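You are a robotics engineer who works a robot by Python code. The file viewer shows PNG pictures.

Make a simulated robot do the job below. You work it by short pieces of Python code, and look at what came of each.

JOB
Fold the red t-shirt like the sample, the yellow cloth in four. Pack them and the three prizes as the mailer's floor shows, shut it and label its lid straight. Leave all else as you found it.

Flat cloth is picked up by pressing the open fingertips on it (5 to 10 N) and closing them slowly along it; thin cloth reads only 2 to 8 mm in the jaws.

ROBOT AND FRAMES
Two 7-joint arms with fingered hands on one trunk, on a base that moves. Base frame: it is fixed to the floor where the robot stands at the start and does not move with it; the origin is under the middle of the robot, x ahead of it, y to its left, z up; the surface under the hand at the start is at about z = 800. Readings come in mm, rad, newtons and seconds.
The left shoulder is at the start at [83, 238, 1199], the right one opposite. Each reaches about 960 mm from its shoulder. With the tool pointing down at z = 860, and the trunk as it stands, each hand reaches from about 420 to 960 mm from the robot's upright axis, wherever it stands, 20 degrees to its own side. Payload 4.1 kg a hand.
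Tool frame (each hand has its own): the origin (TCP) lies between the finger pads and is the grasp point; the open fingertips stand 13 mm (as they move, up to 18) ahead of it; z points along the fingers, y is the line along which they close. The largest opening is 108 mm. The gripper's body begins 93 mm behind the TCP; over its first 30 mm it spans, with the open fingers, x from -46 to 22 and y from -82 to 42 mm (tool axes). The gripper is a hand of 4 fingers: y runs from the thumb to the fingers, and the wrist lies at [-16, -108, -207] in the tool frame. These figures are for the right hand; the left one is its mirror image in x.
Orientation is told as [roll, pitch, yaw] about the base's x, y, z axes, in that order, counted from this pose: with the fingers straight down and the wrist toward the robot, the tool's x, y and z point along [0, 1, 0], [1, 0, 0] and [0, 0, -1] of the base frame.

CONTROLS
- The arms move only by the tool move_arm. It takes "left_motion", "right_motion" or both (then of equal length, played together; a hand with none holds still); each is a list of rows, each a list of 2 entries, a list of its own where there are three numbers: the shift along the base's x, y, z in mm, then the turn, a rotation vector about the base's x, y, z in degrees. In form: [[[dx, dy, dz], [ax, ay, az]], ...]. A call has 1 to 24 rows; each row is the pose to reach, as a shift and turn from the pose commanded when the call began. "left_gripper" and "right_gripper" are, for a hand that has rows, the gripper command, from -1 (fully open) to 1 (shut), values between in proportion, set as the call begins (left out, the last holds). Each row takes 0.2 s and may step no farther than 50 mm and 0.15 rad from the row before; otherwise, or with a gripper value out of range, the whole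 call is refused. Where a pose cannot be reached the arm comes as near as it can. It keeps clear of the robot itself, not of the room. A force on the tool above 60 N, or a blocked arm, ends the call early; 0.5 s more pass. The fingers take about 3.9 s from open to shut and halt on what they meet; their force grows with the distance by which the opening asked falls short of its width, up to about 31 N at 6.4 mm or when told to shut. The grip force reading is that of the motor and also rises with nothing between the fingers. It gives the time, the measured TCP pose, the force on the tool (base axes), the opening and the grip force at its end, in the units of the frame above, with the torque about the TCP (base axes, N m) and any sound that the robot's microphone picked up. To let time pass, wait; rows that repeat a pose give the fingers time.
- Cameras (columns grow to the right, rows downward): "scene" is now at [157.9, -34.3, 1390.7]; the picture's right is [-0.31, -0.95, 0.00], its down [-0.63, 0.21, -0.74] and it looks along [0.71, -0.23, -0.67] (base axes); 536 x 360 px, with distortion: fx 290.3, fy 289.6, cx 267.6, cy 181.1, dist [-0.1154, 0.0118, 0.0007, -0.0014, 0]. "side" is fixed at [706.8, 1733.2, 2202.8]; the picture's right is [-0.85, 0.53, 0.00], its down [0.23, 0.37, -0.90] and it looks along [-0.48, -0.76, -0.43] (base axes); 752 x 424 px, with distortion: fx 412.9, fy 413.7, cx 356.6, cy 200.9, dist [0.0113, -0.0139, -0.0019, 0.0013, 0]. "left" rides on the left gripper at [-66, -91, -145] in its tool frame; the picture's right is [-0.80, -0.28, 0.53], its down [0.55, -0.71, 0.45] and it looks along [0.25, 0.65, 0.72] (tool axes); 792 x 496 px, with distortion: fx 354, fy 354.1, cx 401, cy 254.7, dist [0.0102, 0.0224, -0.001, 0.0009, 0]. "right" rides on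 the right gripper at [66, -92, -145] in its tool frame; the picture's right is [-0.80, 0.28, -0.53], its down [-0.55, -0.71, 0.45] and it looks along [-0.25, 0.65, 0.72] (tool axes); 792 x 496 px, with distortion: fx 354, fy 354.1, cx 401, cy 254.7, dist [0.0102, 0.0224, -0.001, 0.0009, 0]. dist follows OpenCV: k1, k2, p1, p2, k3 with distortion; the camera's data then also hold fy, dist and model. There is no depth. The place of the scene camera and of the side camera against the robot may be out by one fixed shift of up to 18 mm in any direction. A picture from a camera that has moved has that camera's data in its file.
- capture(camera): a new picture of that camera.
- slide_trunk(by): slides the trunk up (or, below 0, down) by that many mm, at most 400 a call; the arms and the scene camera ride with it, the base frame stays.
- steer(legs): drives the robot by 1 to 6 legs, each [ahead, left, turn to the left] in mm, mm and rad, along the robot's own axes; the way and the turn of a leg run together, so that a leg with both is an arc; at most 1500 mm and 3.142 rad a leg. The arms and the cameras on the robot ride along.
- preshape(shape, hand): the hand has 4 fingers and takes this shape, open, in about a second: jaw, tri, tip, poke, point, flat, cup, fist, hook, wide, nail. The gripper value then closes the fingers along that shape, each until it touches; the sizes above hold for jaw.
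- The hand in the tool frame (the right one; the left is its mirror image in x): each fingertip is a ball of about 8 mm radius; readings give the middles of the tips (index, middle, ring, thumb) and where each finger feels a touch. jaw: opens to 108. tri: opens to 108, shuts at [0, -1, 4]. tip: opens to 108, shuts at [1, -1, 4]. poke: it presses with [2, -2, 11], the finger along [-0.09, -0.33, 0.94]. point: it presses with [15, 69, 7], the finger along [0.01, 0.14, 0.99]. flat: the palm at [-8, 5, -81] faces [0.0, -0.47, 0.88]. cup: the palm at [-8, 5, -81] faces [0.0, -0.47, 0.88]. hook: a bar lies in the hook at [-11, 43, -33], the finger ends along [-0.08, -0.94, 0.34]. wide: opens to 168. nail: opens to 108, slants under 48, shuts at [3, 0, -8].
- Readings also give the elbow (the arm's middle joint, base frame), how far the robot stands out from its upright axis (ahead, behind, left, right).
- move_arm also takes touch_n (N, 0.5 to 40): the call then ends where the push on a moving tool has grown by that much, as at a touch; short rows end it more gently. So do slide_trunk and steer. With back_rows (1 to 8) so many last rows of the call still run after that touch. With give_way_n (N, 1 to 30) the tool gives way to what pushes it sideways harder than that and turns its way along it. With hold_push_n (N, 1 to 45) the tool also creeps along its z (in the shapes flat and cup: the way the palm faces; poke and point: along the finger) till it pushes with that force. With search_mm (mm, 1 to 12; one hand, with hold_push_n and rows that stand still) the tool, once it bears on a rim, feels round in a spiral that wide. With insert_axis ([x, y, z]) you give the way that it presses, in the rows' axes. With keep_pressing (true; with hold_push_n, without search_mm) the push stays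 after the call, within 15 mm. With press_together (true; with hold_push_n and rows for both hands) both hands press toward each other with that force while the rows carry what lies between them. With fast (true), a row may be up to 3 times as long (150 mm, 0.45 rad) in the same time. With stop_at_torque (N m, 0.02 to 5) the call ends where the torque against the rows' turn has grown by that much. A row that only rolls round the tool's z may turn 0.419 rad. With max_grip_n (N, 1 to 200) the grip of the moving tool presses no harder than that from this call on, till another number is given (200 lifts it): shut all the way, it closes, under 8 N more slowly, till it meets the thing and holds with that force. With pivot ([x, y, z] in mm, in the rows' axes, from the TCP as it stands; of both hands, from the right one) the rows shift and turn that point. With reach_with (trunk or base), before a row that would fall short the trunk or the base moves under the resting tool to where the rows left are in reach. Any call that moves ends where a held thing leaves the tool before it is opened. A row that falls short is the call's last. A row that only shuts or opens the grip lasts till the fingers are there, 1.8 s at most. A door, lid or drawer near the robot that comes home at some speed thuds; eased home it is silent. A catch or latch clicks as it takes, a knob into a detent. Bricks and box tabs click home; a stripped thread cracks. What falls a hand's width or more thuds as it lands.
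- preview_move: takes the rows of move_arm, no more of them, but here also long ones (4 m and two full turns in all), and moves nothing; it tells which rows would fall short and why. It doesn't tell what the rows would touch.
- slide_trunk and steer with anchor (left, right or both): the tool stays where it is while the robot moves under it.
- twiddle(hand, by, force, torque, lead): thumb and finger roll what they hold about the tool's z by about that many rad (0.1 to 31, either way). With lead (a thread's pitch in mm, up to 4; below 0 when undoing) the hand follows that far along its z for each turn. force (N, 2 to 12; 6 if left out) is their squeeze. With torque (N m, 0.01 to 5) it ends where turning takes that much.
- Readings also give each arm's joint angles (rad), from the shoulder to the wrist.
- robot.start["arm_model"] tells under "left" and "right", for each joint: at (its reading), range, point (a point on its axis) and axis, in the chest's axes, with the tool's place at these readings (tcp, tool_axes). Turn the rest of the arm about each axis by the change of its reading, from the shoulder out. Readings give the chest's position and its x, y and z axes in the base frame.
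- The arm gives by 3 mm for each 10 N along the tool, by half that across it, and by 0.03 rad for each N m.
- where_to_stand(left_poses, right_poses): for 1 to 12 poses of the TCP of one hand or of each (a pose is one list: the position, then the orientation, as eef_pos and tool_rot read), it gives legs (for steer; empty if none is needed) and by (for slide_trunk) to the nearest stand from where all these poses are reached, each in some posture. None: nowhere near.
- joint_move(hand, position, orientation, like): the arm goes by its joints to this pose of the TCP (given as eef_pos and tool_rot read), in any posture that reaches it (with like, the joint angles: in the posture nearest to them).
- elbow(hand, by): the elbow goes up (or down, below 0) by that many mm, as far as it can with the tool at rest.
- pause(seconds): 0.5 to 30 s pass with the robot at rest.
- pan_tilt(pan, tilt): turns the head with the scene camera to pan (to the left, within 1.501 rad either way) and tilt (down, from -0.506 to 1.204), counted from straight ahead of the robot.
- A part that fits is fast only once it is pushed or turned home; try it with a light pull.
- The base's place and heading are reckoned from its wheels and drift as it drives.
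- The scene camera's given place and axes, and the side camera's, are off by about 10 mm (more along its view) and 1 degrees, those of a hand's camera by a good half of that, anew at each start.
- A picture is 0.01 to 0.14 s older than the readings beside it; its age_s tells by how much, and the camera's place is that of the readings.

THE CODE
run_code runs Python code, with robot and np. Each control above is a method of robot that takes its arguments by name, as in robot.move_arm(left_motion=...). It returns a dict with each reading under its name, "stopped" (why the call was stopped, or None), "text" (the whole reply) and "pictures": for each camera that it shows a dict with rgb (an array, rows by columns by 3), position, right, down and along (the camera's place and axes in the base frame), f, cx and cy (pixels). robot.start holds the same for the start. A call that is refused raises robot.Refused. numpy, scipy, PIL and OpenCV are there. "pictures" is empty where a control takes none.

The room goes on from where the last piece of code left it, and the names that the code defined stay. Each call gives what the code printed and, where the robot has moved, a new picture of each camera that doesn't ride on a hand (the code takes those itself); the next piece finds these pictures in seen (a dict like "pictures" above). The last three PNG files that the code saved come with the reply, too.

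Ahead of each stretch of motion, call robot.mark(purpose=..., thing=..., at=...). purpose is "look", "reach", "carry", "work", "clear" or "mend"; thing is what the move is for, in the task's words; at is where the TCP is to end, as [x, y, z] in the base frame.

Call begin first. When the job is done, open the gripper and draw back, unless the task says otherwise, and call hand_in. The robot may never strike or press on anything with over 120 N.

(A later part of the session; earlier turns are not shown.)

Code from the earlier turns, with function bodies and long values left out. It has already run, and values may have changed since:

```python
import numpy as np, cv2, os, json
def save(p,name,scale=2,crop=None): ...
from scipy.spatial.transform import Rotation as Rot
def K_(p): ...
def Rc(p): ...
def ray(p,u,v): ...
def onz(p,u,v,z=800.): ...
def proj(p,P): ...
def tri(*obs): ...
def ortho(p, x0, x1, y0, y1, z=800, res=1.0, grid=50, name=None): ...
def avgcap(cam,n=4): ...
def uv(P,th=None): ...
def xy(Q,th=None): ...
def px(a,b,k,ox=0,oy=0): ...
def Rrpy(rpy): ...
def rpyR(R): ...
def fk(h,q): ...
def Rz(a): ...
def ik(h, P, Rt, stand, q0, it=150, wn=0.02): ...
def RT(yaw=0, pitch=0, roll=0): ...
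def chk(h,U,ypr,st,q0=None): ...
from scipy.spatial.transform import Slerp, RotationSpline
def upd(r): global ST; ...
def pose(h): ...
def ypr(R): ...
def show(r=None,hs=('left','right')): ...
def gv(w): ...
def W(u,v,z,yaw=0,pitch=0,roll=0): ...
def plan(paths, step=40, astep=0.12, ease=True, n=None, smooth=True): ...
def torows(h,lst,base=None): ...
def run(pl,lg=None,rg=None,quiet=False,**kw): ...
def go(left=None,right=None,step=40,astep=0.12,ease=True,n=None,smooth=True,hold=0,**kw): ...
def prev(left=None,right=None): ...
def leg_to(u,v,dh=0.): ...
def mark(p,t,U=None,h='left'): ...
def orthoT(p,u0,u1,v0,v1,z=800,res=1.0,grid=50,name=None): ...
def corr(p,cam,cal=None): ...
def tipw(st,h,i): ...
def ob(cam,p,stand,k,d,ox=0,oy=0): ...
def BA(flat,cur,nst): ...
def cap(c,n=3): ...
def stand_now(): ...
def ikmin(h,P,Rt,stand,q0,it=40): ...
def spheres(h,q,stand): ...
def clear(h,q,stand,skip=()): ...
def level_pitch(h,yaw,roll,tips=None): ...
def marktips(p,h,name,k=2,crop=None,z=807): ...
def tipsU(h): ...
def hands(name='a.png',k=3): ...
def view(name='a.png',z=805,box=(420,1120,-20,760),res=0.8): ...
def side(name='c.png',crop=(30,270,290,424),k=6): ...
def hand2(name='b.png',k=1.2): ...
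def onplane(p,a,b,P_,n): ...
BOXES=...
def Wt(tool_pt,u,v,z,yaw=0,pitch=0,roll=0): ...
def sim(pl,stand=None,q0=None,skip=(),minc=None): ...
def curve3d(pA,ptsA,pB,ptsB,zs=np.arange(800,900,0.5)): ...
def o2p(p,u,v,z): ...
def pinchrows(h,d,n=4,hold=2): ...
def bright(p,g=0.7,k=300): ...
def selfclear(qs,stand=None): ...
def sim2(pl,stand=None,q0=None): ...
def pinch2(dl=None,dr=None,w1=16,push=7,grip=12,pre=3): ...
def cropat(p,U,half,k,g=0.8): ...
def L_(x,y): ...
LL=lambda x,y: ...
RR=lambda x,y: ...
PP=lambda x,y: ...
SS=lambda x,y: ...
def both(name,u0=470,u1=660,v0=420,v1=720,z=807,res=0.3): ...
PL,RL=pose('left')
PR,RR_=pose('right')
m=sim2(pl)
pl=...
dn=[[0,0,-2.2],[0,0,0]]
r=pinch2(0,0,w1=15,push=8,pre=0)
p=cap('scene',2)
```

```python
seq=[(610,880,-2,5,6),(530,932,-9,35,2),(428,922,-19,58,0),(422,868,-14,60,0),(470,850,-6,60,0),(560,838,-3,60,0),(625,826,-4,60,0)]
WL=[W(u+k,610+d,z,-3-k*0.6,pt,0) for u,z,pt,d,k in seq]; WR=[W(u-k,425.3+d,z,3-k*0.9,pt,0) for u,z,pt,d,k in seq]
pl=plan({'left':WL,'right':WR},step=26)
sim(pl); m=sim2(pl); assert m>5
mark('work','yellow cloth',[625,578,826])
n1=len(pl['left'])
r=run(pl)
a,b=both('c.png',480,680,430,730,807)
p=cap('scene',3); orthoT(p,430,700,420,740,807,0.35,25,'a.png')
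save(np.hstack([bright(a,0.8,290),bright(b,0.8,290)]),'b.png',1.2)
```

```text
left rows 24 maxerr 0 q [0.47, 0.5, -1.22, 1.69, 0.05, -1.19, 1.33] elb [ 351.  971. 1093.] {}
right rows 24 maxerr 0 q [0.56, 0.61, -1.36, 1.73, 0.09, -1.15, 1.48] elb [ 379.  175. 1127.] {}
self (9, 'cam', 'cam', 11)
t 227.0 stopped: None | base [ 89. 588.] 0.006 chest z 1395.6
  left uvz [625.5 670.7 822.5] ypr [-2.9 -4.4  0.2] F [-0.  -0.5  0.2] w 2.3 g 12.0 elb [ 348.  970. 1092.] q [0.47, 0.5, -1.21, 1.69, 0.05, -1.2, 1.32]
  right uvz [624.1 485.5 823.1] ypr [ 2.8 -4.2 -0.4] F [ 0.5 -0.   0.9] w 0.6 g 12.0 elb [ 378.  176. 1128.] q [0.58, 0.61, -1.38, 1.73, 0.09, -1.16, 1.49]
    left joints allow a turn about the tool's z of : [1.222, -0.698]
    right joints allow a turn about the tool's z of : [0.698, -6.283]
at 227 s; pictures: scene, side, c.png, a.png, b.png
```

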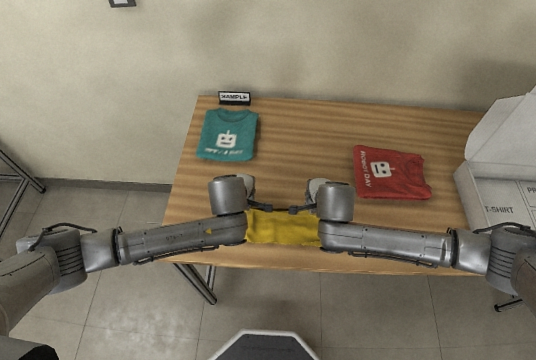

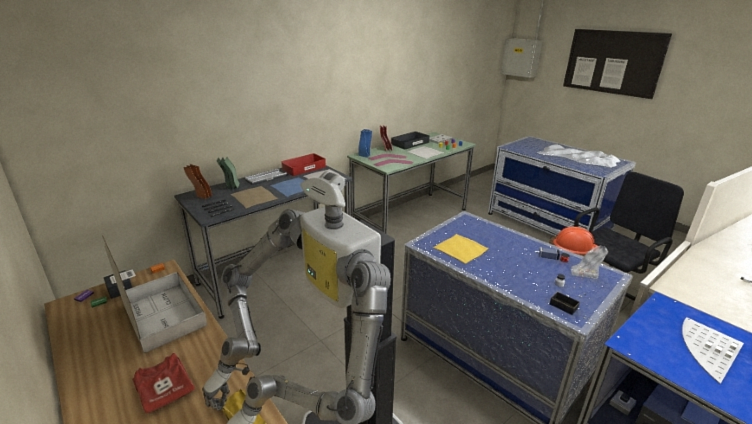

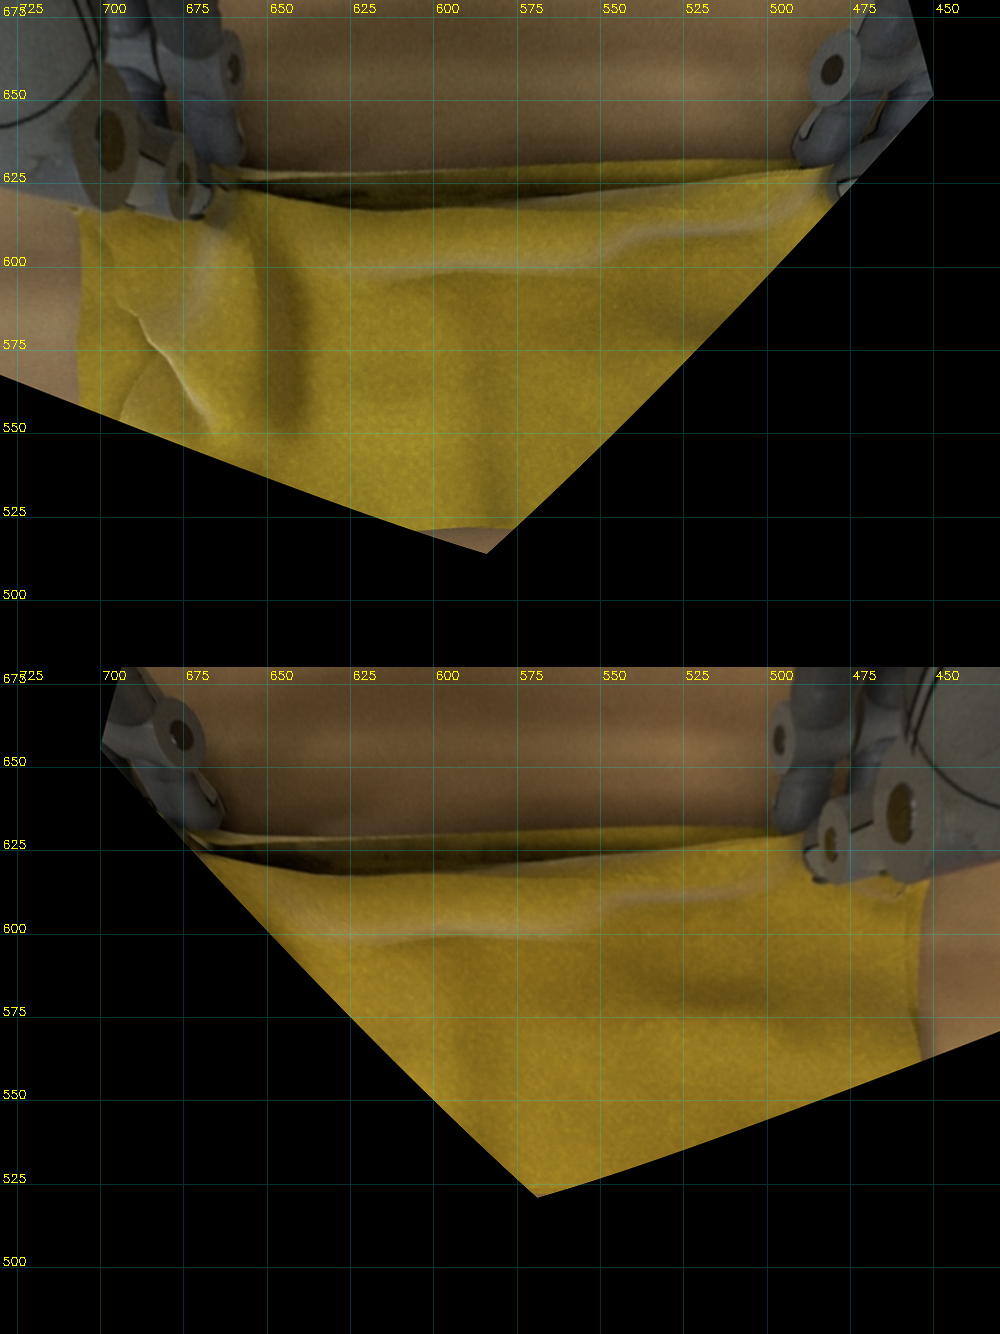

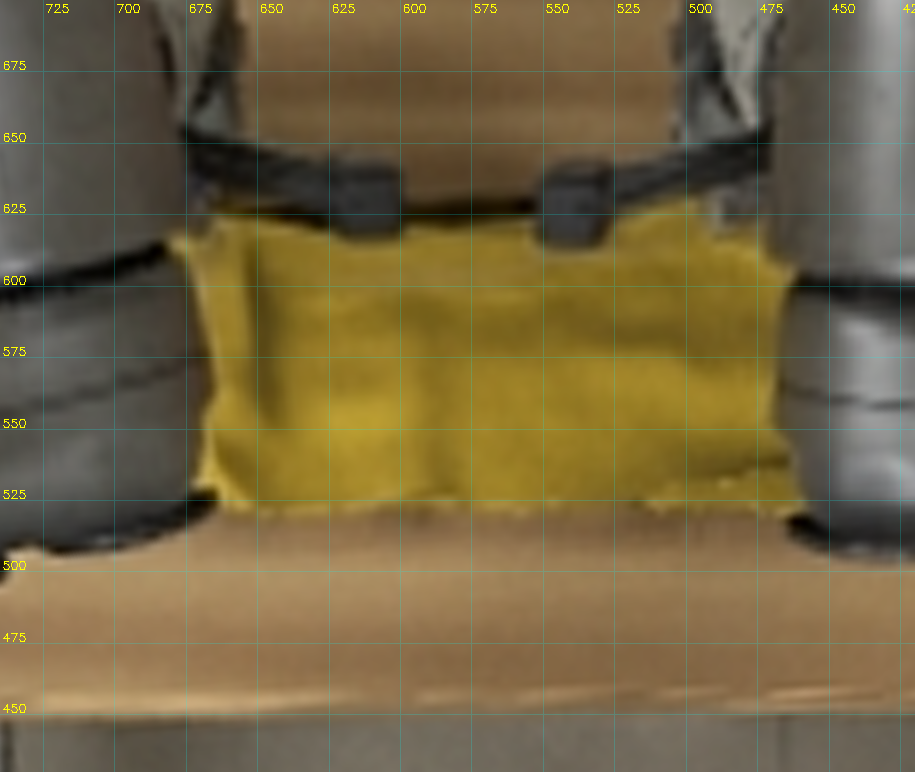

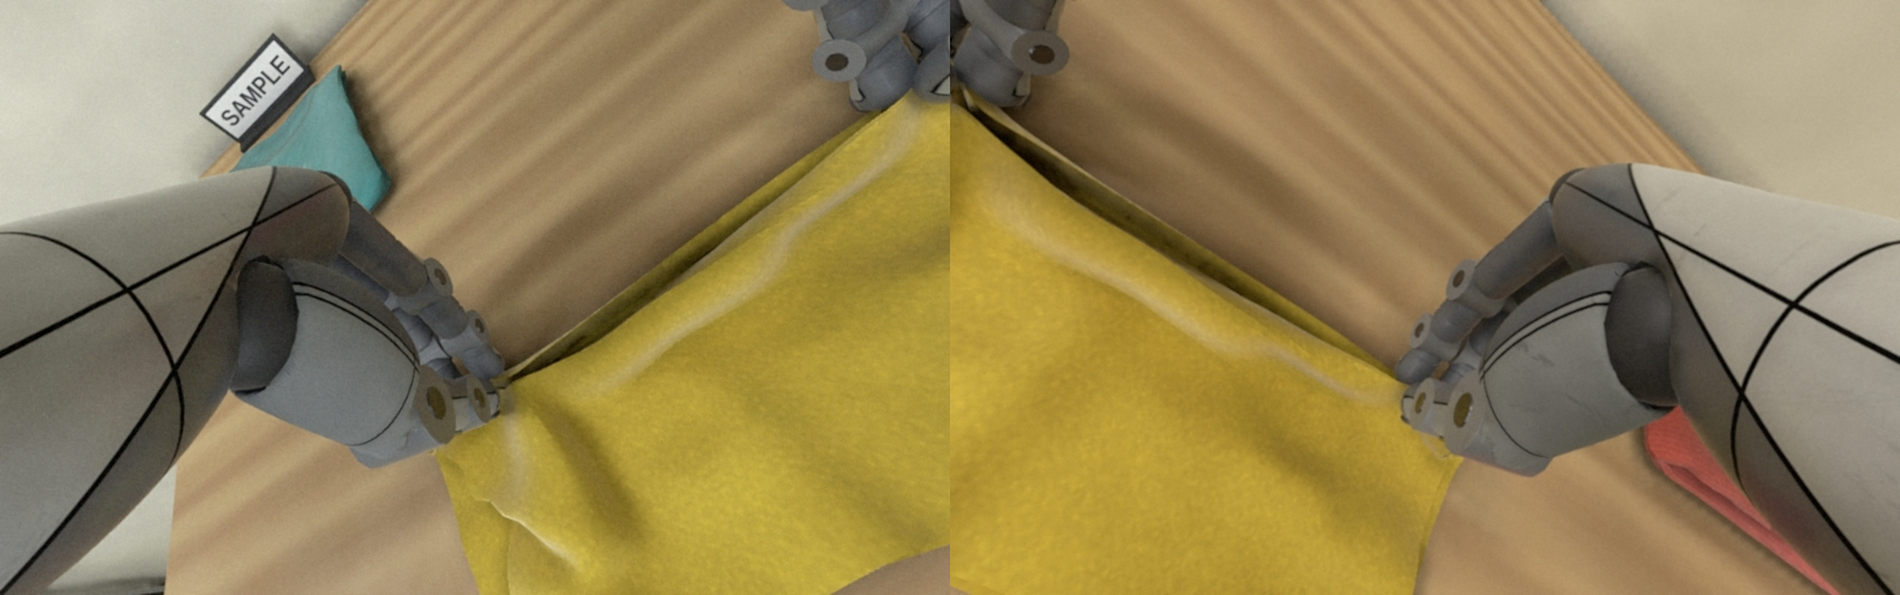

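```python
mark('clear','yellow cloth',[640,578,890])
r=go(left=[W(637,670.5,825,-3,-3,0)],right=[W(636,485.5,825,3,-3,0)],n=3,lg=gv(26),rg=gv(26),quiet=True)
pl=plan({'left':[W(668,672,827,-3,-1,0),W(670,690,860,-10,0,0),W(600,760,900,-45,1,0)],'right':[W(667,484,827,3,-1,0),W(660,466,860,10,0,0),W(570,410,900,45,1,0)]},step=30)
sim(pl,minc=5); m=sim2(pl); assert m>5
r=run(pl)
a,b=both('c.png',480,680,430,730,807)
p=cap('scene',3); orthoT(p,430,700,420,740,807,0.3,25,'a.png')
save(np.hstack([bright(a,0.8,290),bright(b,0.8,290)]),'b.png',1.2)
```

```text
left rows 9 maxerr 0 q [0.6, 0.99, -1.36, 1.99, 0.37, -0.62, 0.75] elb [ 352. 1114. 1221.] {}
right rows 9 maxerr 0 q [0.66, 1.07, -1.53, 2.04, 0.16, -0.57, 1.0] elb [ 358.   49. 1250.] {}
self (15, 'cam', 'cam', 0)
t 230.4 stopped: None | base [ 89. 588.] 0.006 chest z 1396.1
  left uvz [600.5 760.7 899.5] ypr [-44.8   1.6  -0.1] F [1.1 2.  1.1] w 27.9 g 0.2 elb [ 347. 1116. 1221.] q [0.59, 1.0, -1.35, 1.99, 0.34, -0.61, 0.76]
  right uvz [570.  410.3 900.1] ypr [45.   1.   0.3] F [ 1.4 -1.1  1.1] w 26.0 g 0.0 elb [ 359.   48. 1253.] q [0.68, 1.07, -1.54, 2.04, 0.14, -0.56, 1.02]
    left joints allow a turn about the tool's z of : [0.873, -2.269]
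    right joints allow a turn about the tool's z of : [1.745, -5.411]
at 230 s; pictures: scene, side, c.png, a.png, b.png
```

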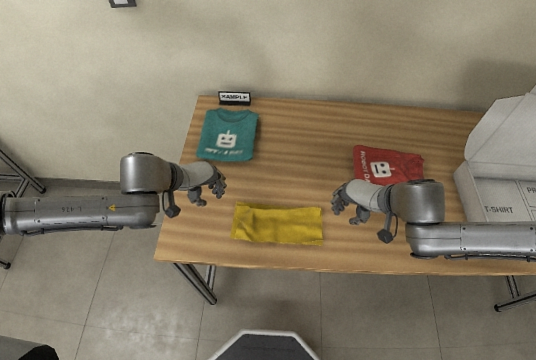

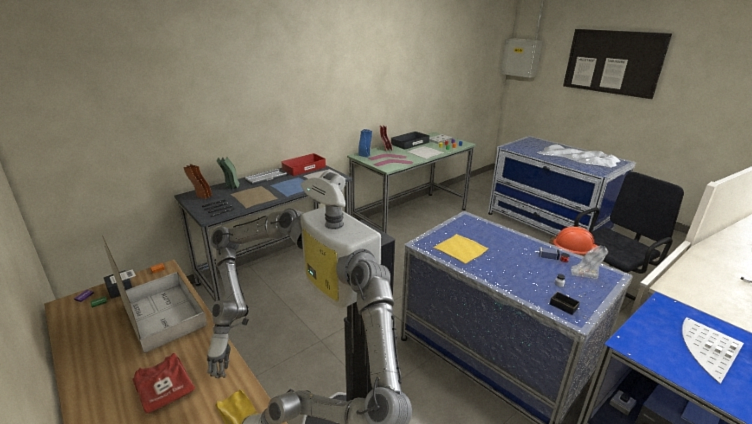

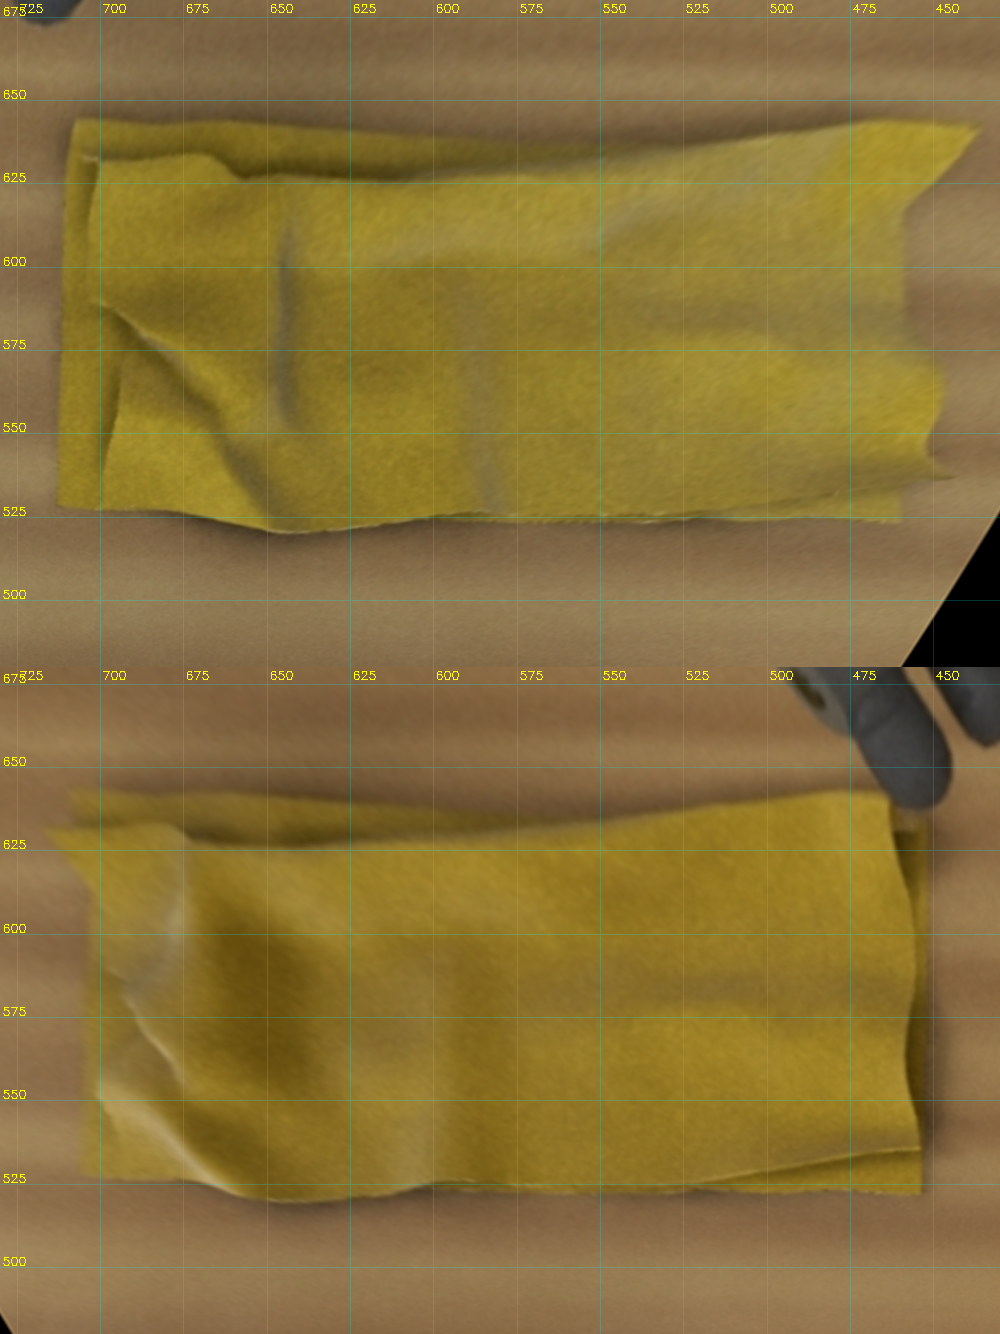

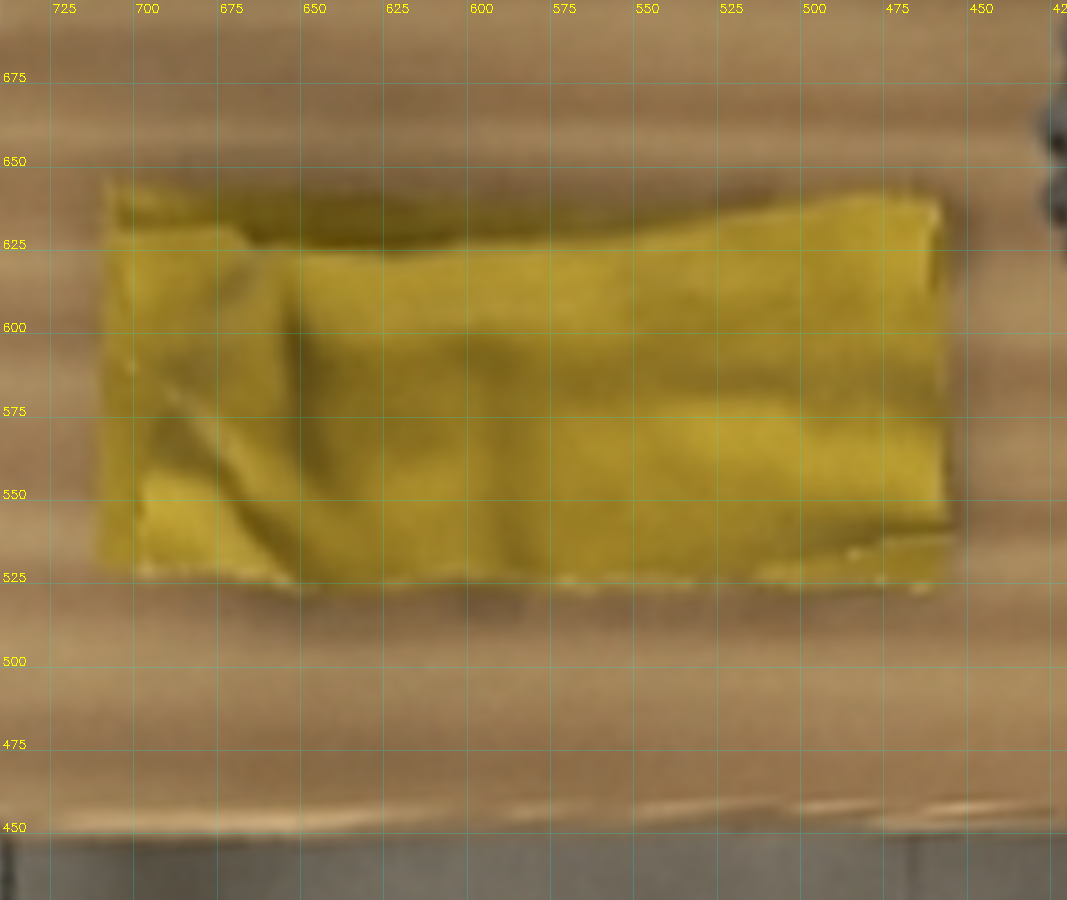

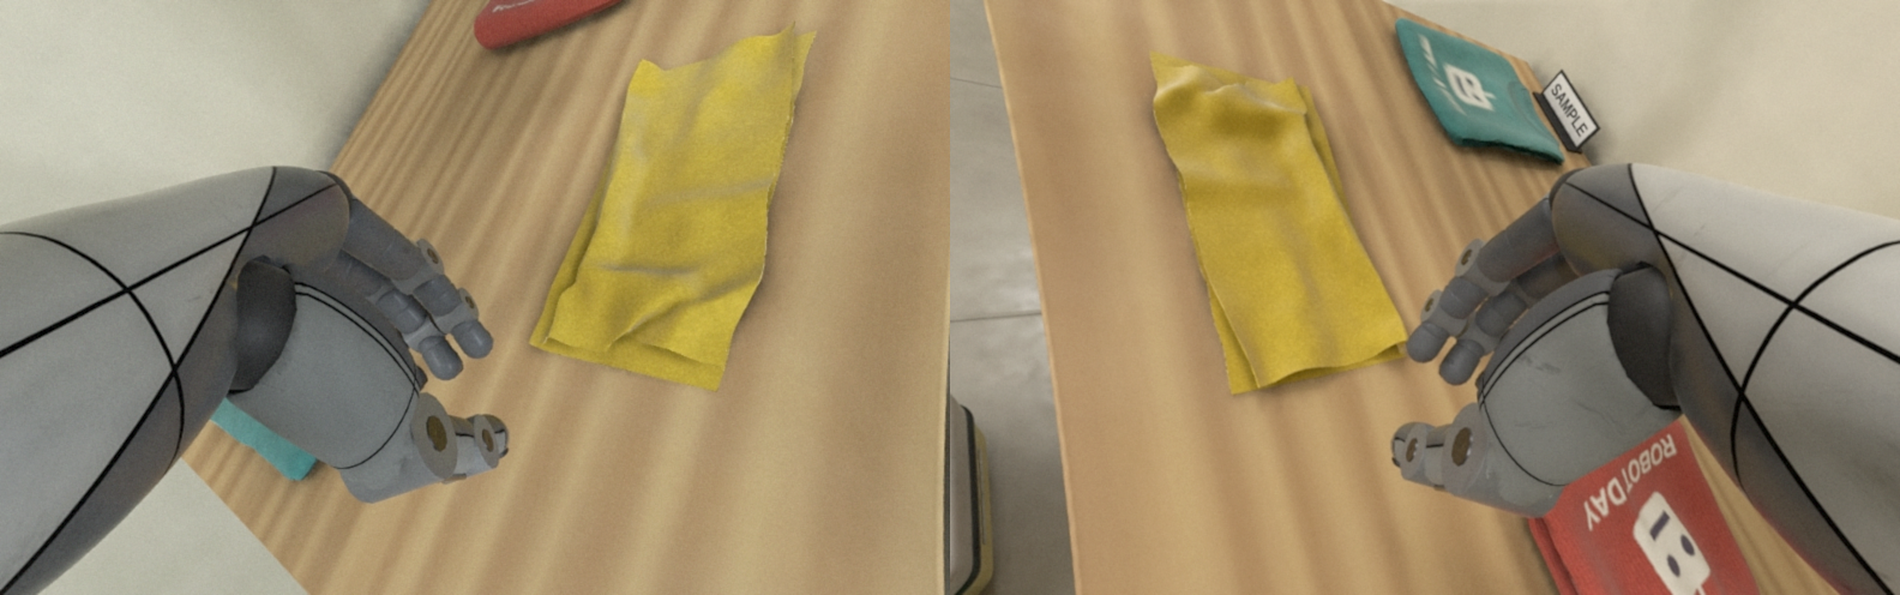

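```python
print(BOXES)
st0=stand_now(); print(st0)
```

```text
{'table': ((445, -590, 770), (1095, 905, 802)), 'mailer': ((503, -412, 802), (792, 3, 885)), 'lid': ((782, -405, 880), (795, 0, 1235)), 'wing_hi': ((782, -468, 975), (795, 67, 1150)), 'wing_lo': ((782, -450, 915), (795, 52, 975)), 'wall': ((1130, -2000, 0), (1300, 2000, 2500))}
(29.5, 593.6, 0.106, 1396.1)
at 230 s; pictures: none, as the robot has not moved
```

```python
mark('reach','yellow cloth',[570,160,900])
r=upd(robot.steer(legs=[leg_to(89,338,0)])); show(r,['left','right'])
r=upd(robot.pan_tilt(pan=-0.30,tilt=0.95))
p=cap('scene',4); save(p,'a.png',2.4)
orthoT(p,430,900,-480,760,805,0.8,50,'c.png'); P30=p
```

```text
t 232.8 stopped: None | base [ 87. 339.] 0.004 chest z 1396.1
  left uvz [601.9 510.8 899.6] ypr [-44.8   1.5  -0.2] F [1.2 0.1 0.6] w 27.9 g 0.0 elb [ 349.  866. 1222.] q [0.59, 1.0, -1.35, 2.0, 0.35, -0.61, 0.76]
  right uvz [570.4 160.7 900.3] ypr [44.7  0.9  0.4] F [ 0.4 -0.6  0.2] w 26.0 g 0.0 elb [ 359. -201. 1254.] q [0.68, 1.08, -1.54, 2.04, 0.14, -0.56, 1.02]
at 234 s; pictures: scene, side, a.png, c.png
```

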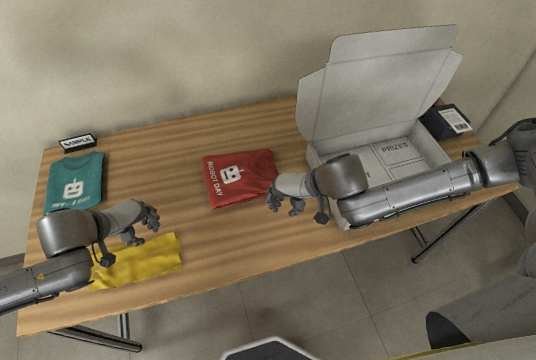

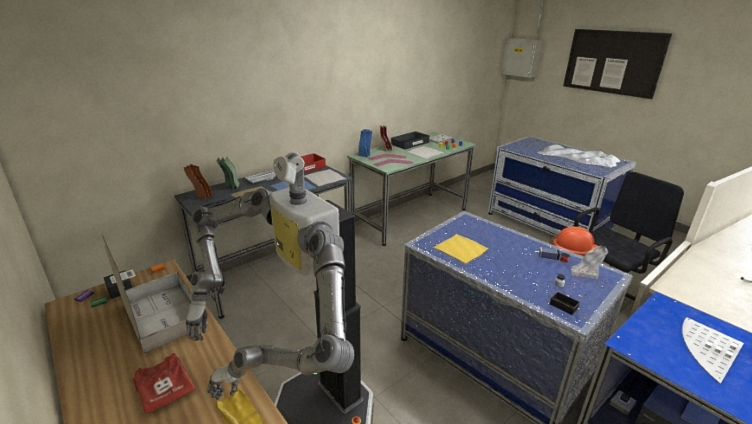

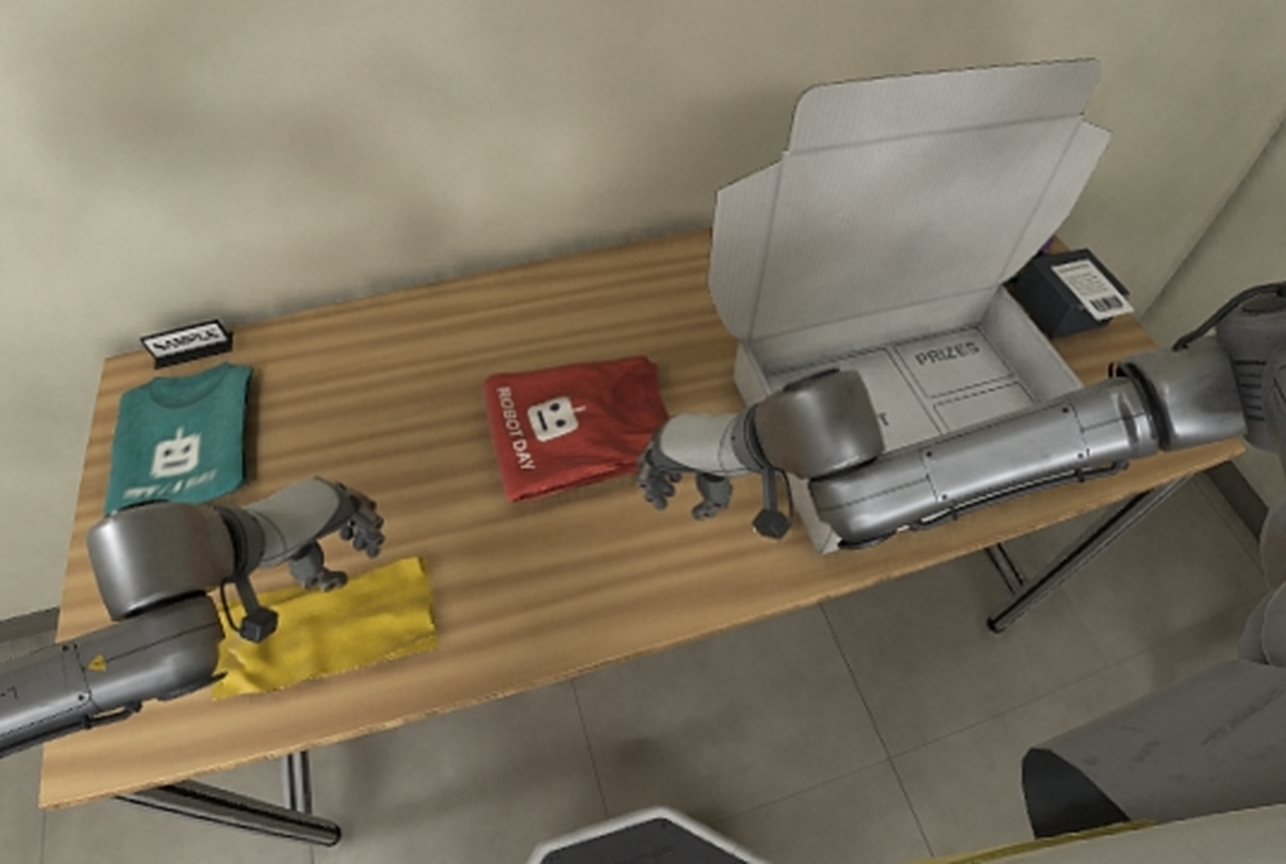

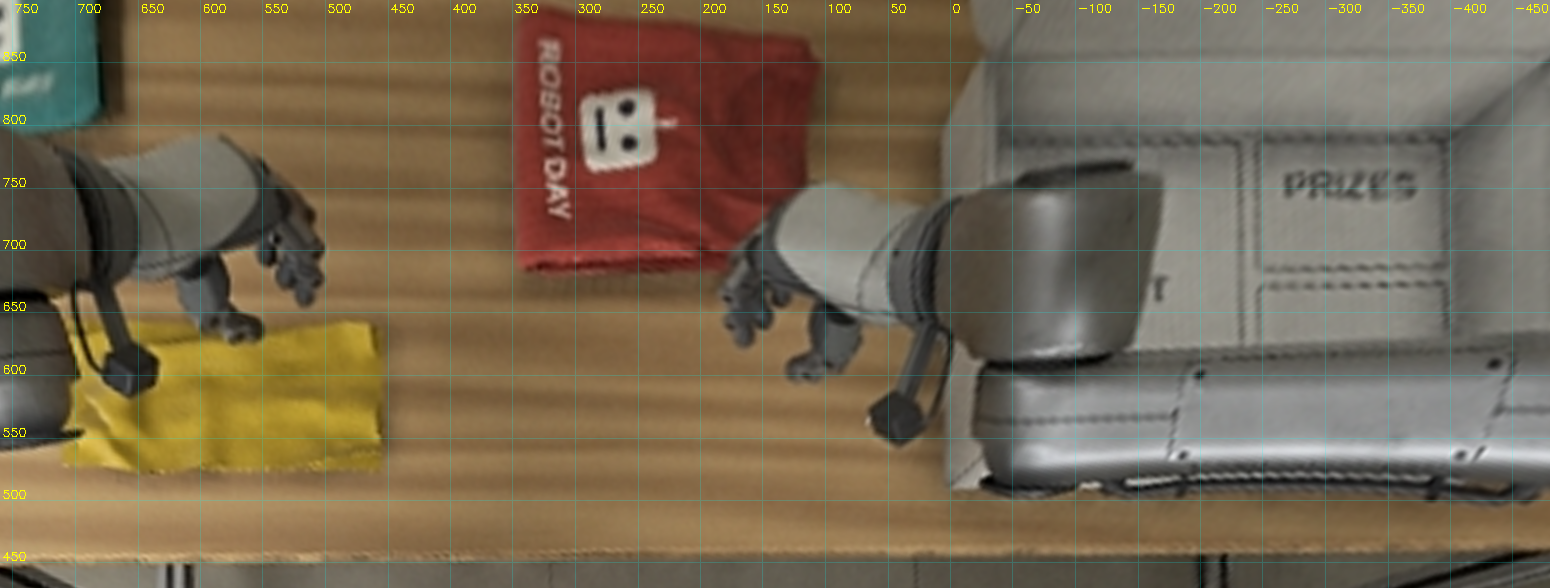

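```python
pl=plan({'left':[W(590,680,925,-35,2,0),W(560,800,940,-20,5,0),W(555,810,940,-20,5,0)],'right':[W(572,400,895,70,1,0),W(578,575,862,90,0.8,0),W(578,582,842,90,0.8,0)]},step=42)
qs=sim(pl,minc=10); m=sim2(pl); assert m>20
# later path
def chain(h,ws,start,step=35):
    out=[];P_,R_=start
    for Q,S in ws:
        n=max(1,int(np.ceil(max(np.linalg.norm(Q-P_)/step,Rot.from_matrix(S@R_.T).magnitude()/0.12))))
        sl=Slerp([0,1],Rot.from_matrix([R_,S]))
        out+=[(P_+(Q-P_)*t,sl(t).as_matrix()) for t in np.arange(1,n+1)/n]; P_,R_=Q,S
    return out
later=chain('right',[W(578,582,815,90,1,0),W(560,570,900,75,0,0),W(490,510,935,35,-5,0),W(425,470,925,10,-10,0),W(422,470,868,8,-8,0),W(470,470,850,8,-5,0),W(610,470,828,8,-3,0),W(640,430,940,5,0,0),W(650,100,1030,0,0,0),W(600,-200,1030,0,0,0),W(535,-322,1010,0,0,0),W(535,-322,925,0,-5,0),W(640,-322,832,0,-5,0)],pl['right'][-1])
sim({'right':later},q0=qs)
mark('reach','yellow cloth',[578,582,842])
r=run(pl,lg=gv(44),rg=gv(48))
b=cap('right',3); a=cap('left',2); p=cap('scene',4); P31=p
orthoT(b,480,680,430,730,807,0.3,25,'c.png'); orthoT(p,470,830,-450,30,806,0.45,25,'a.png')
```

```text
left rows 13 maxerr 0 q [0.01, 1.46, -0.85, 1.9, 0.21, -0.2, 1.03] elb [ 177.  956. 1329.] {}
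right rows 13 maxerr 0 q [1.31, -0.03, -2.07, 1.2, 1.19, -0.15, 0.31] elb [ 516.  219. 1267.] {}
self (152, 'hand', 'hand', 10)
right rows 58 maxerr 0 q [0.66, 1.2, -1.76, 0.95, 0.43, 0.22, 1.42] elb [ 330. -227. 1283.] {'table': (59, 'hand', 0), 'mailer': (-9, 'hand', 57)}
t 237.8 stopped: None | base [ 87. 339.] 0.004 chest z 1396.3
  left uvz [554.7 809.9 940.6] ypr [-20.1   4.9  -0.1] F [ 0.6 -0.3  0.9] w 44.3 g 0.1 elb [ 172.  957. 1330.] q [-0.03, 1.46, -0.81, 1.93, 0.22, -0.21, 1.01]
  right uvz [577.2 581.3 842. ] ypr [90.1  0.7 -0.1] F [ 0.7 -0.6  0.9] w 46.7 g 0.2 elb [ 519.  212. 1267.] q [1.31, -0.01, -2.08, 1.23, 1.05, -0.15, 0.44]
    left joints allow a turn about the tool's z of : [5.236, -2.094]
    right joints allow a turn about the tool's z of : [1.396, 0.0]
at 238 s; pictures: scene, side, c.png, a.png
```

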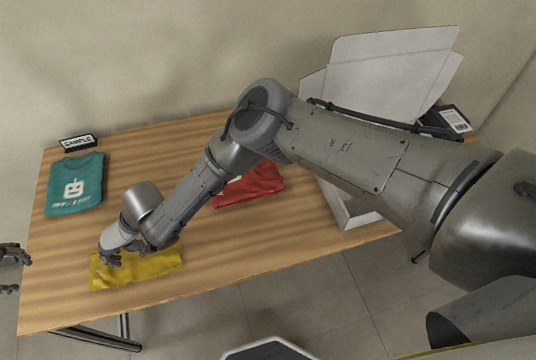

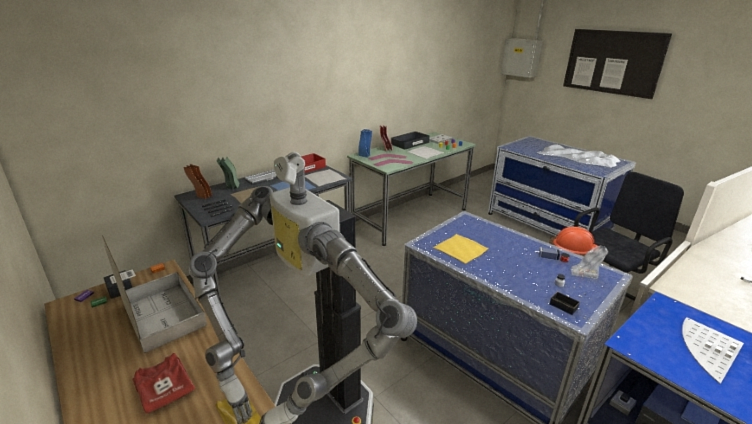

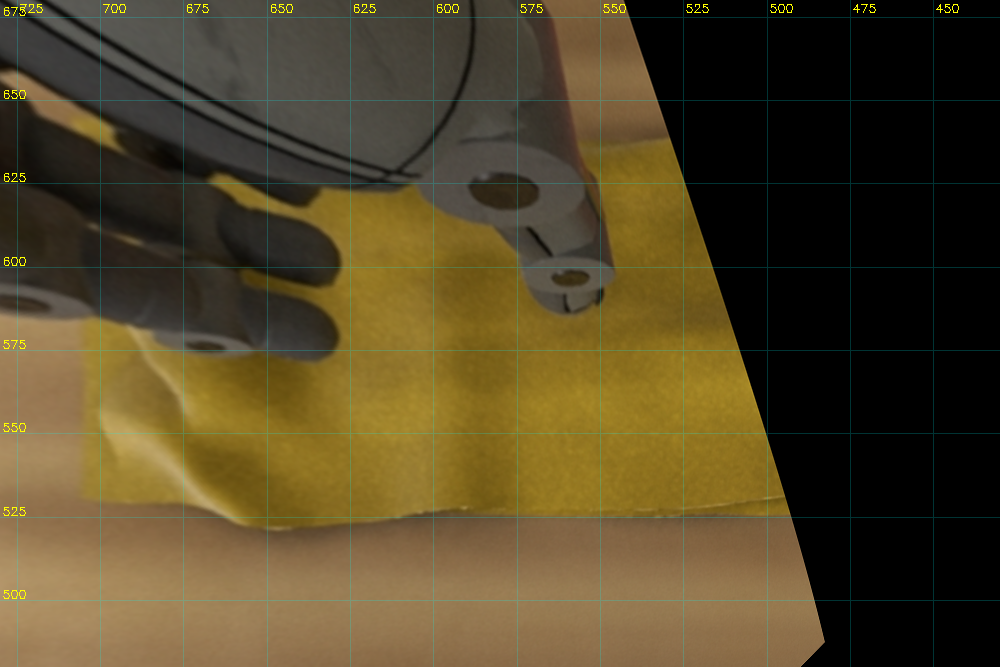

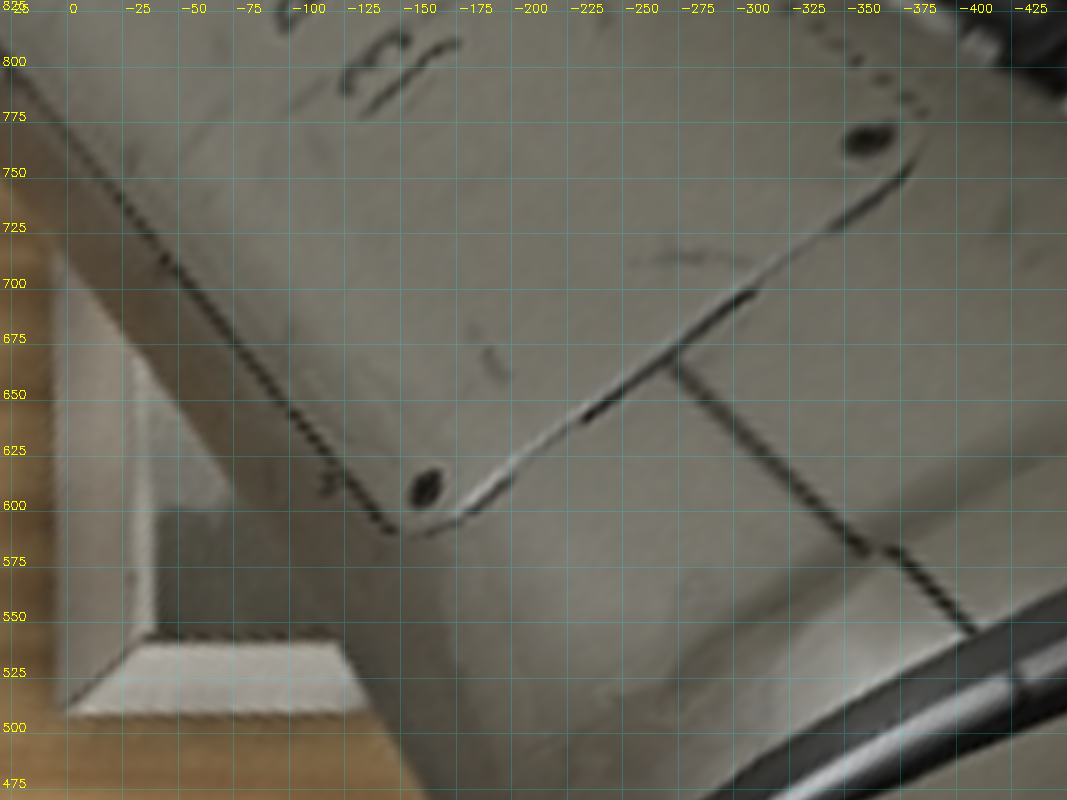

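```python
mark('reach','yellow cloth',[580,581.5,814])
r=go(right=[W(580,581.5,815,90,0.5,0)],n=3)
dn=[[0,0,-1.5],[0,0,0]]
r=upd(robot.move_arm(right_motion=[dn]*3,hold_push_n=8)); show(r,['right'])
r=pinch2(None,0,w1=17,push=8,pre=0)
b=cap('right',2); p=cap('scene',2); a=cap('left',2)
orthoT(p,480,680,430,730,807,0.3,25,'c.png')
save(np.hstack([bright(a,0.8,290),bright(b,0.8,290)]),'b.png',1.2)
```

```text
t 239.3 stopped: None | base [ 87. 339.] 0.004 chest z 1395.9
  right uvz [581.1 581.6 814.9] ypr [90.2  0.6 -0. ] F [ 0.9 -0.7  1.4] w 46.7 g 0.0 elb [ 508.  232. 1257.] q [1.3, -0.08, -2.15, 1.13, 1.27, -0.09, 0.26]
    right joints allow a turn about the tool's z of : [0.0, 0.0]
t 240.4 stopped: None | base [ 87. 339.] 0.004 chest z 1395.9
  right uvz [581.  580.9 813.5] ypr [90.2  0.5 -0.1] F [ 0.2 -0.4  8.3] w 48.6 g 0.0 elb [ 507.  235. 1257.] q [1.3, -0.09, -2.16, 1.12, 1.29, -0.08, 0.26]
    left_mean force : [0.86, 1.6, 1.67]
    right_mean force : [0.34, -0.15, 7.26]
    right joints allow a turn about the tool's z of : [0.0, 0.0]
t 242.9 stopped: None | base [ 87. 339.] 0.004 chest z 1395.9
  right uvz [581.  582.  812.2] ypr [90.1  0.7  0.1] F [-0.3  0.5  9.2] w 12.7 g 1.9 elb [ 505.  238. 1258.] q [1.3, -0.1, -2.17, 1.11, 1.31, -0.06, 0.25]
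    left_mean force : [0.82, 2.15, 0.72]
    right_mean force : [0.13, 0.5, 7.01]
    right joints allow a turn about the tool's z of : [0.0, 0.0]
t 244.2 stopped: None | base [ 87. 339.] 0.004 chest z 1395.9
  right uvz [581.2 581.7 812.3] ypr [90.2  0.7  0.1] F [0.1 0.4 6.1] w 8.7 g 12.0 elb [ 506.  237. 1258.] q [1.3, -0.09, -2.17, 1.12, 1.31, -0.06, 0.25]
    left_mean force : [-0.07, 1.53, 0.14]
    right_mean force : [-0.08, 0.42, 6.14]
    right joints allow a turn about the tool's z of : [0.0, 0.0]
[[[7.8, 7.5, 2.4], [-9.7, 9.5, 2.7], [-27.1, 6.9, 0.3], [1.0, -6.9, 1.5]]]
at 244 s; pictures: scene, side, c.png, b.png
```

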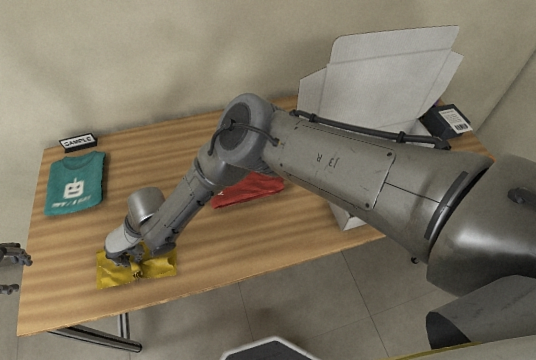

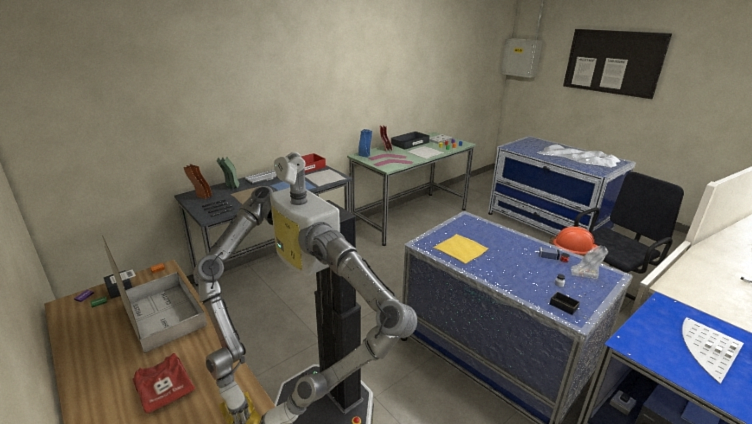

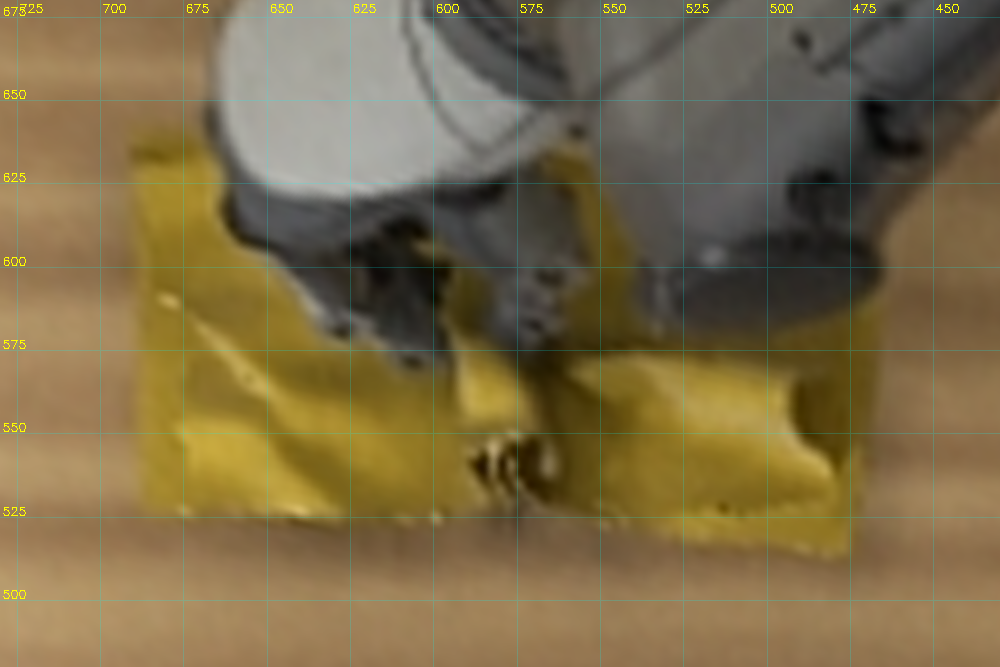

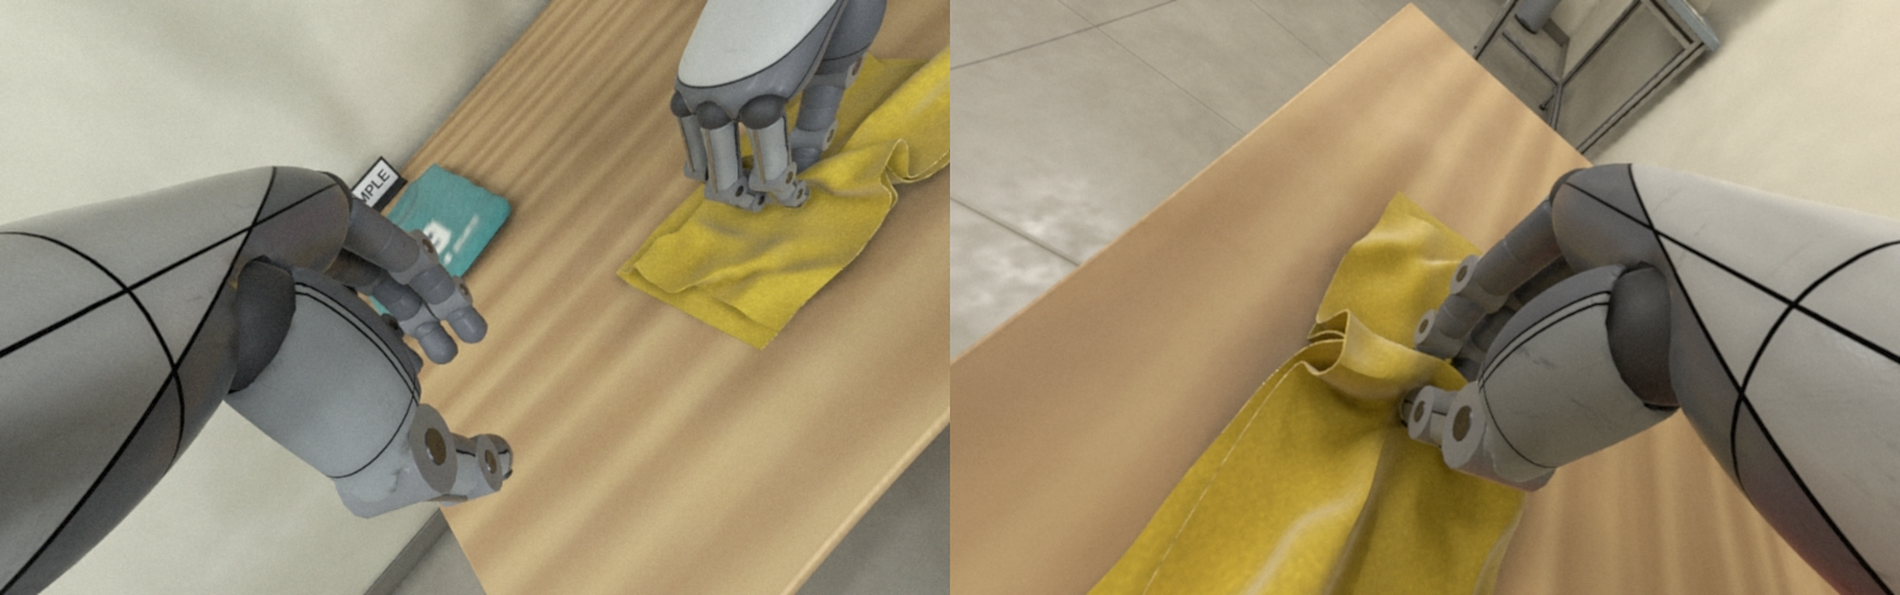

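```python
pl=plan({'right':[W(580,580,860,88,0.5,0),W(565,570,920,72,-1,0),W(510,530,940,40,-4,0)]},step=24,astep=0.1)
sim(pl,minc=5)
mark('work','yellow cloth',[510,530,940])
r=run(pl)
b=cap('right',1); a=cap('left',1)
save(np.hstack([bright(a,0.8,290),bright(b,0.8,290)]),'b.png',1.2)
```

```text
right rows 12 maxerr 0 q [0.94, 0.16, -1.6, 1.81, 0.32, -1.29, 1.3] elb [ 478.  119. 1169.] {}
t 247.9 stopped: None | base [ 87. 339.] 0.004 chest z 1396.0
  right uvz [509.4 530.  937.9] ypr [40.  -4.1  0. ] F [ 0.2 -1.4  0.3] w 4.0 g 11.8 elb [ 486.  118. 1179.] q [0.98, 0.17, -1.64, 1.83, 0.33, -1.28, 1.35]
    right joints allow a turn about the tool's z of : [1.047, -1.047]
at 248 s; pictures: scene, side, b.png
```

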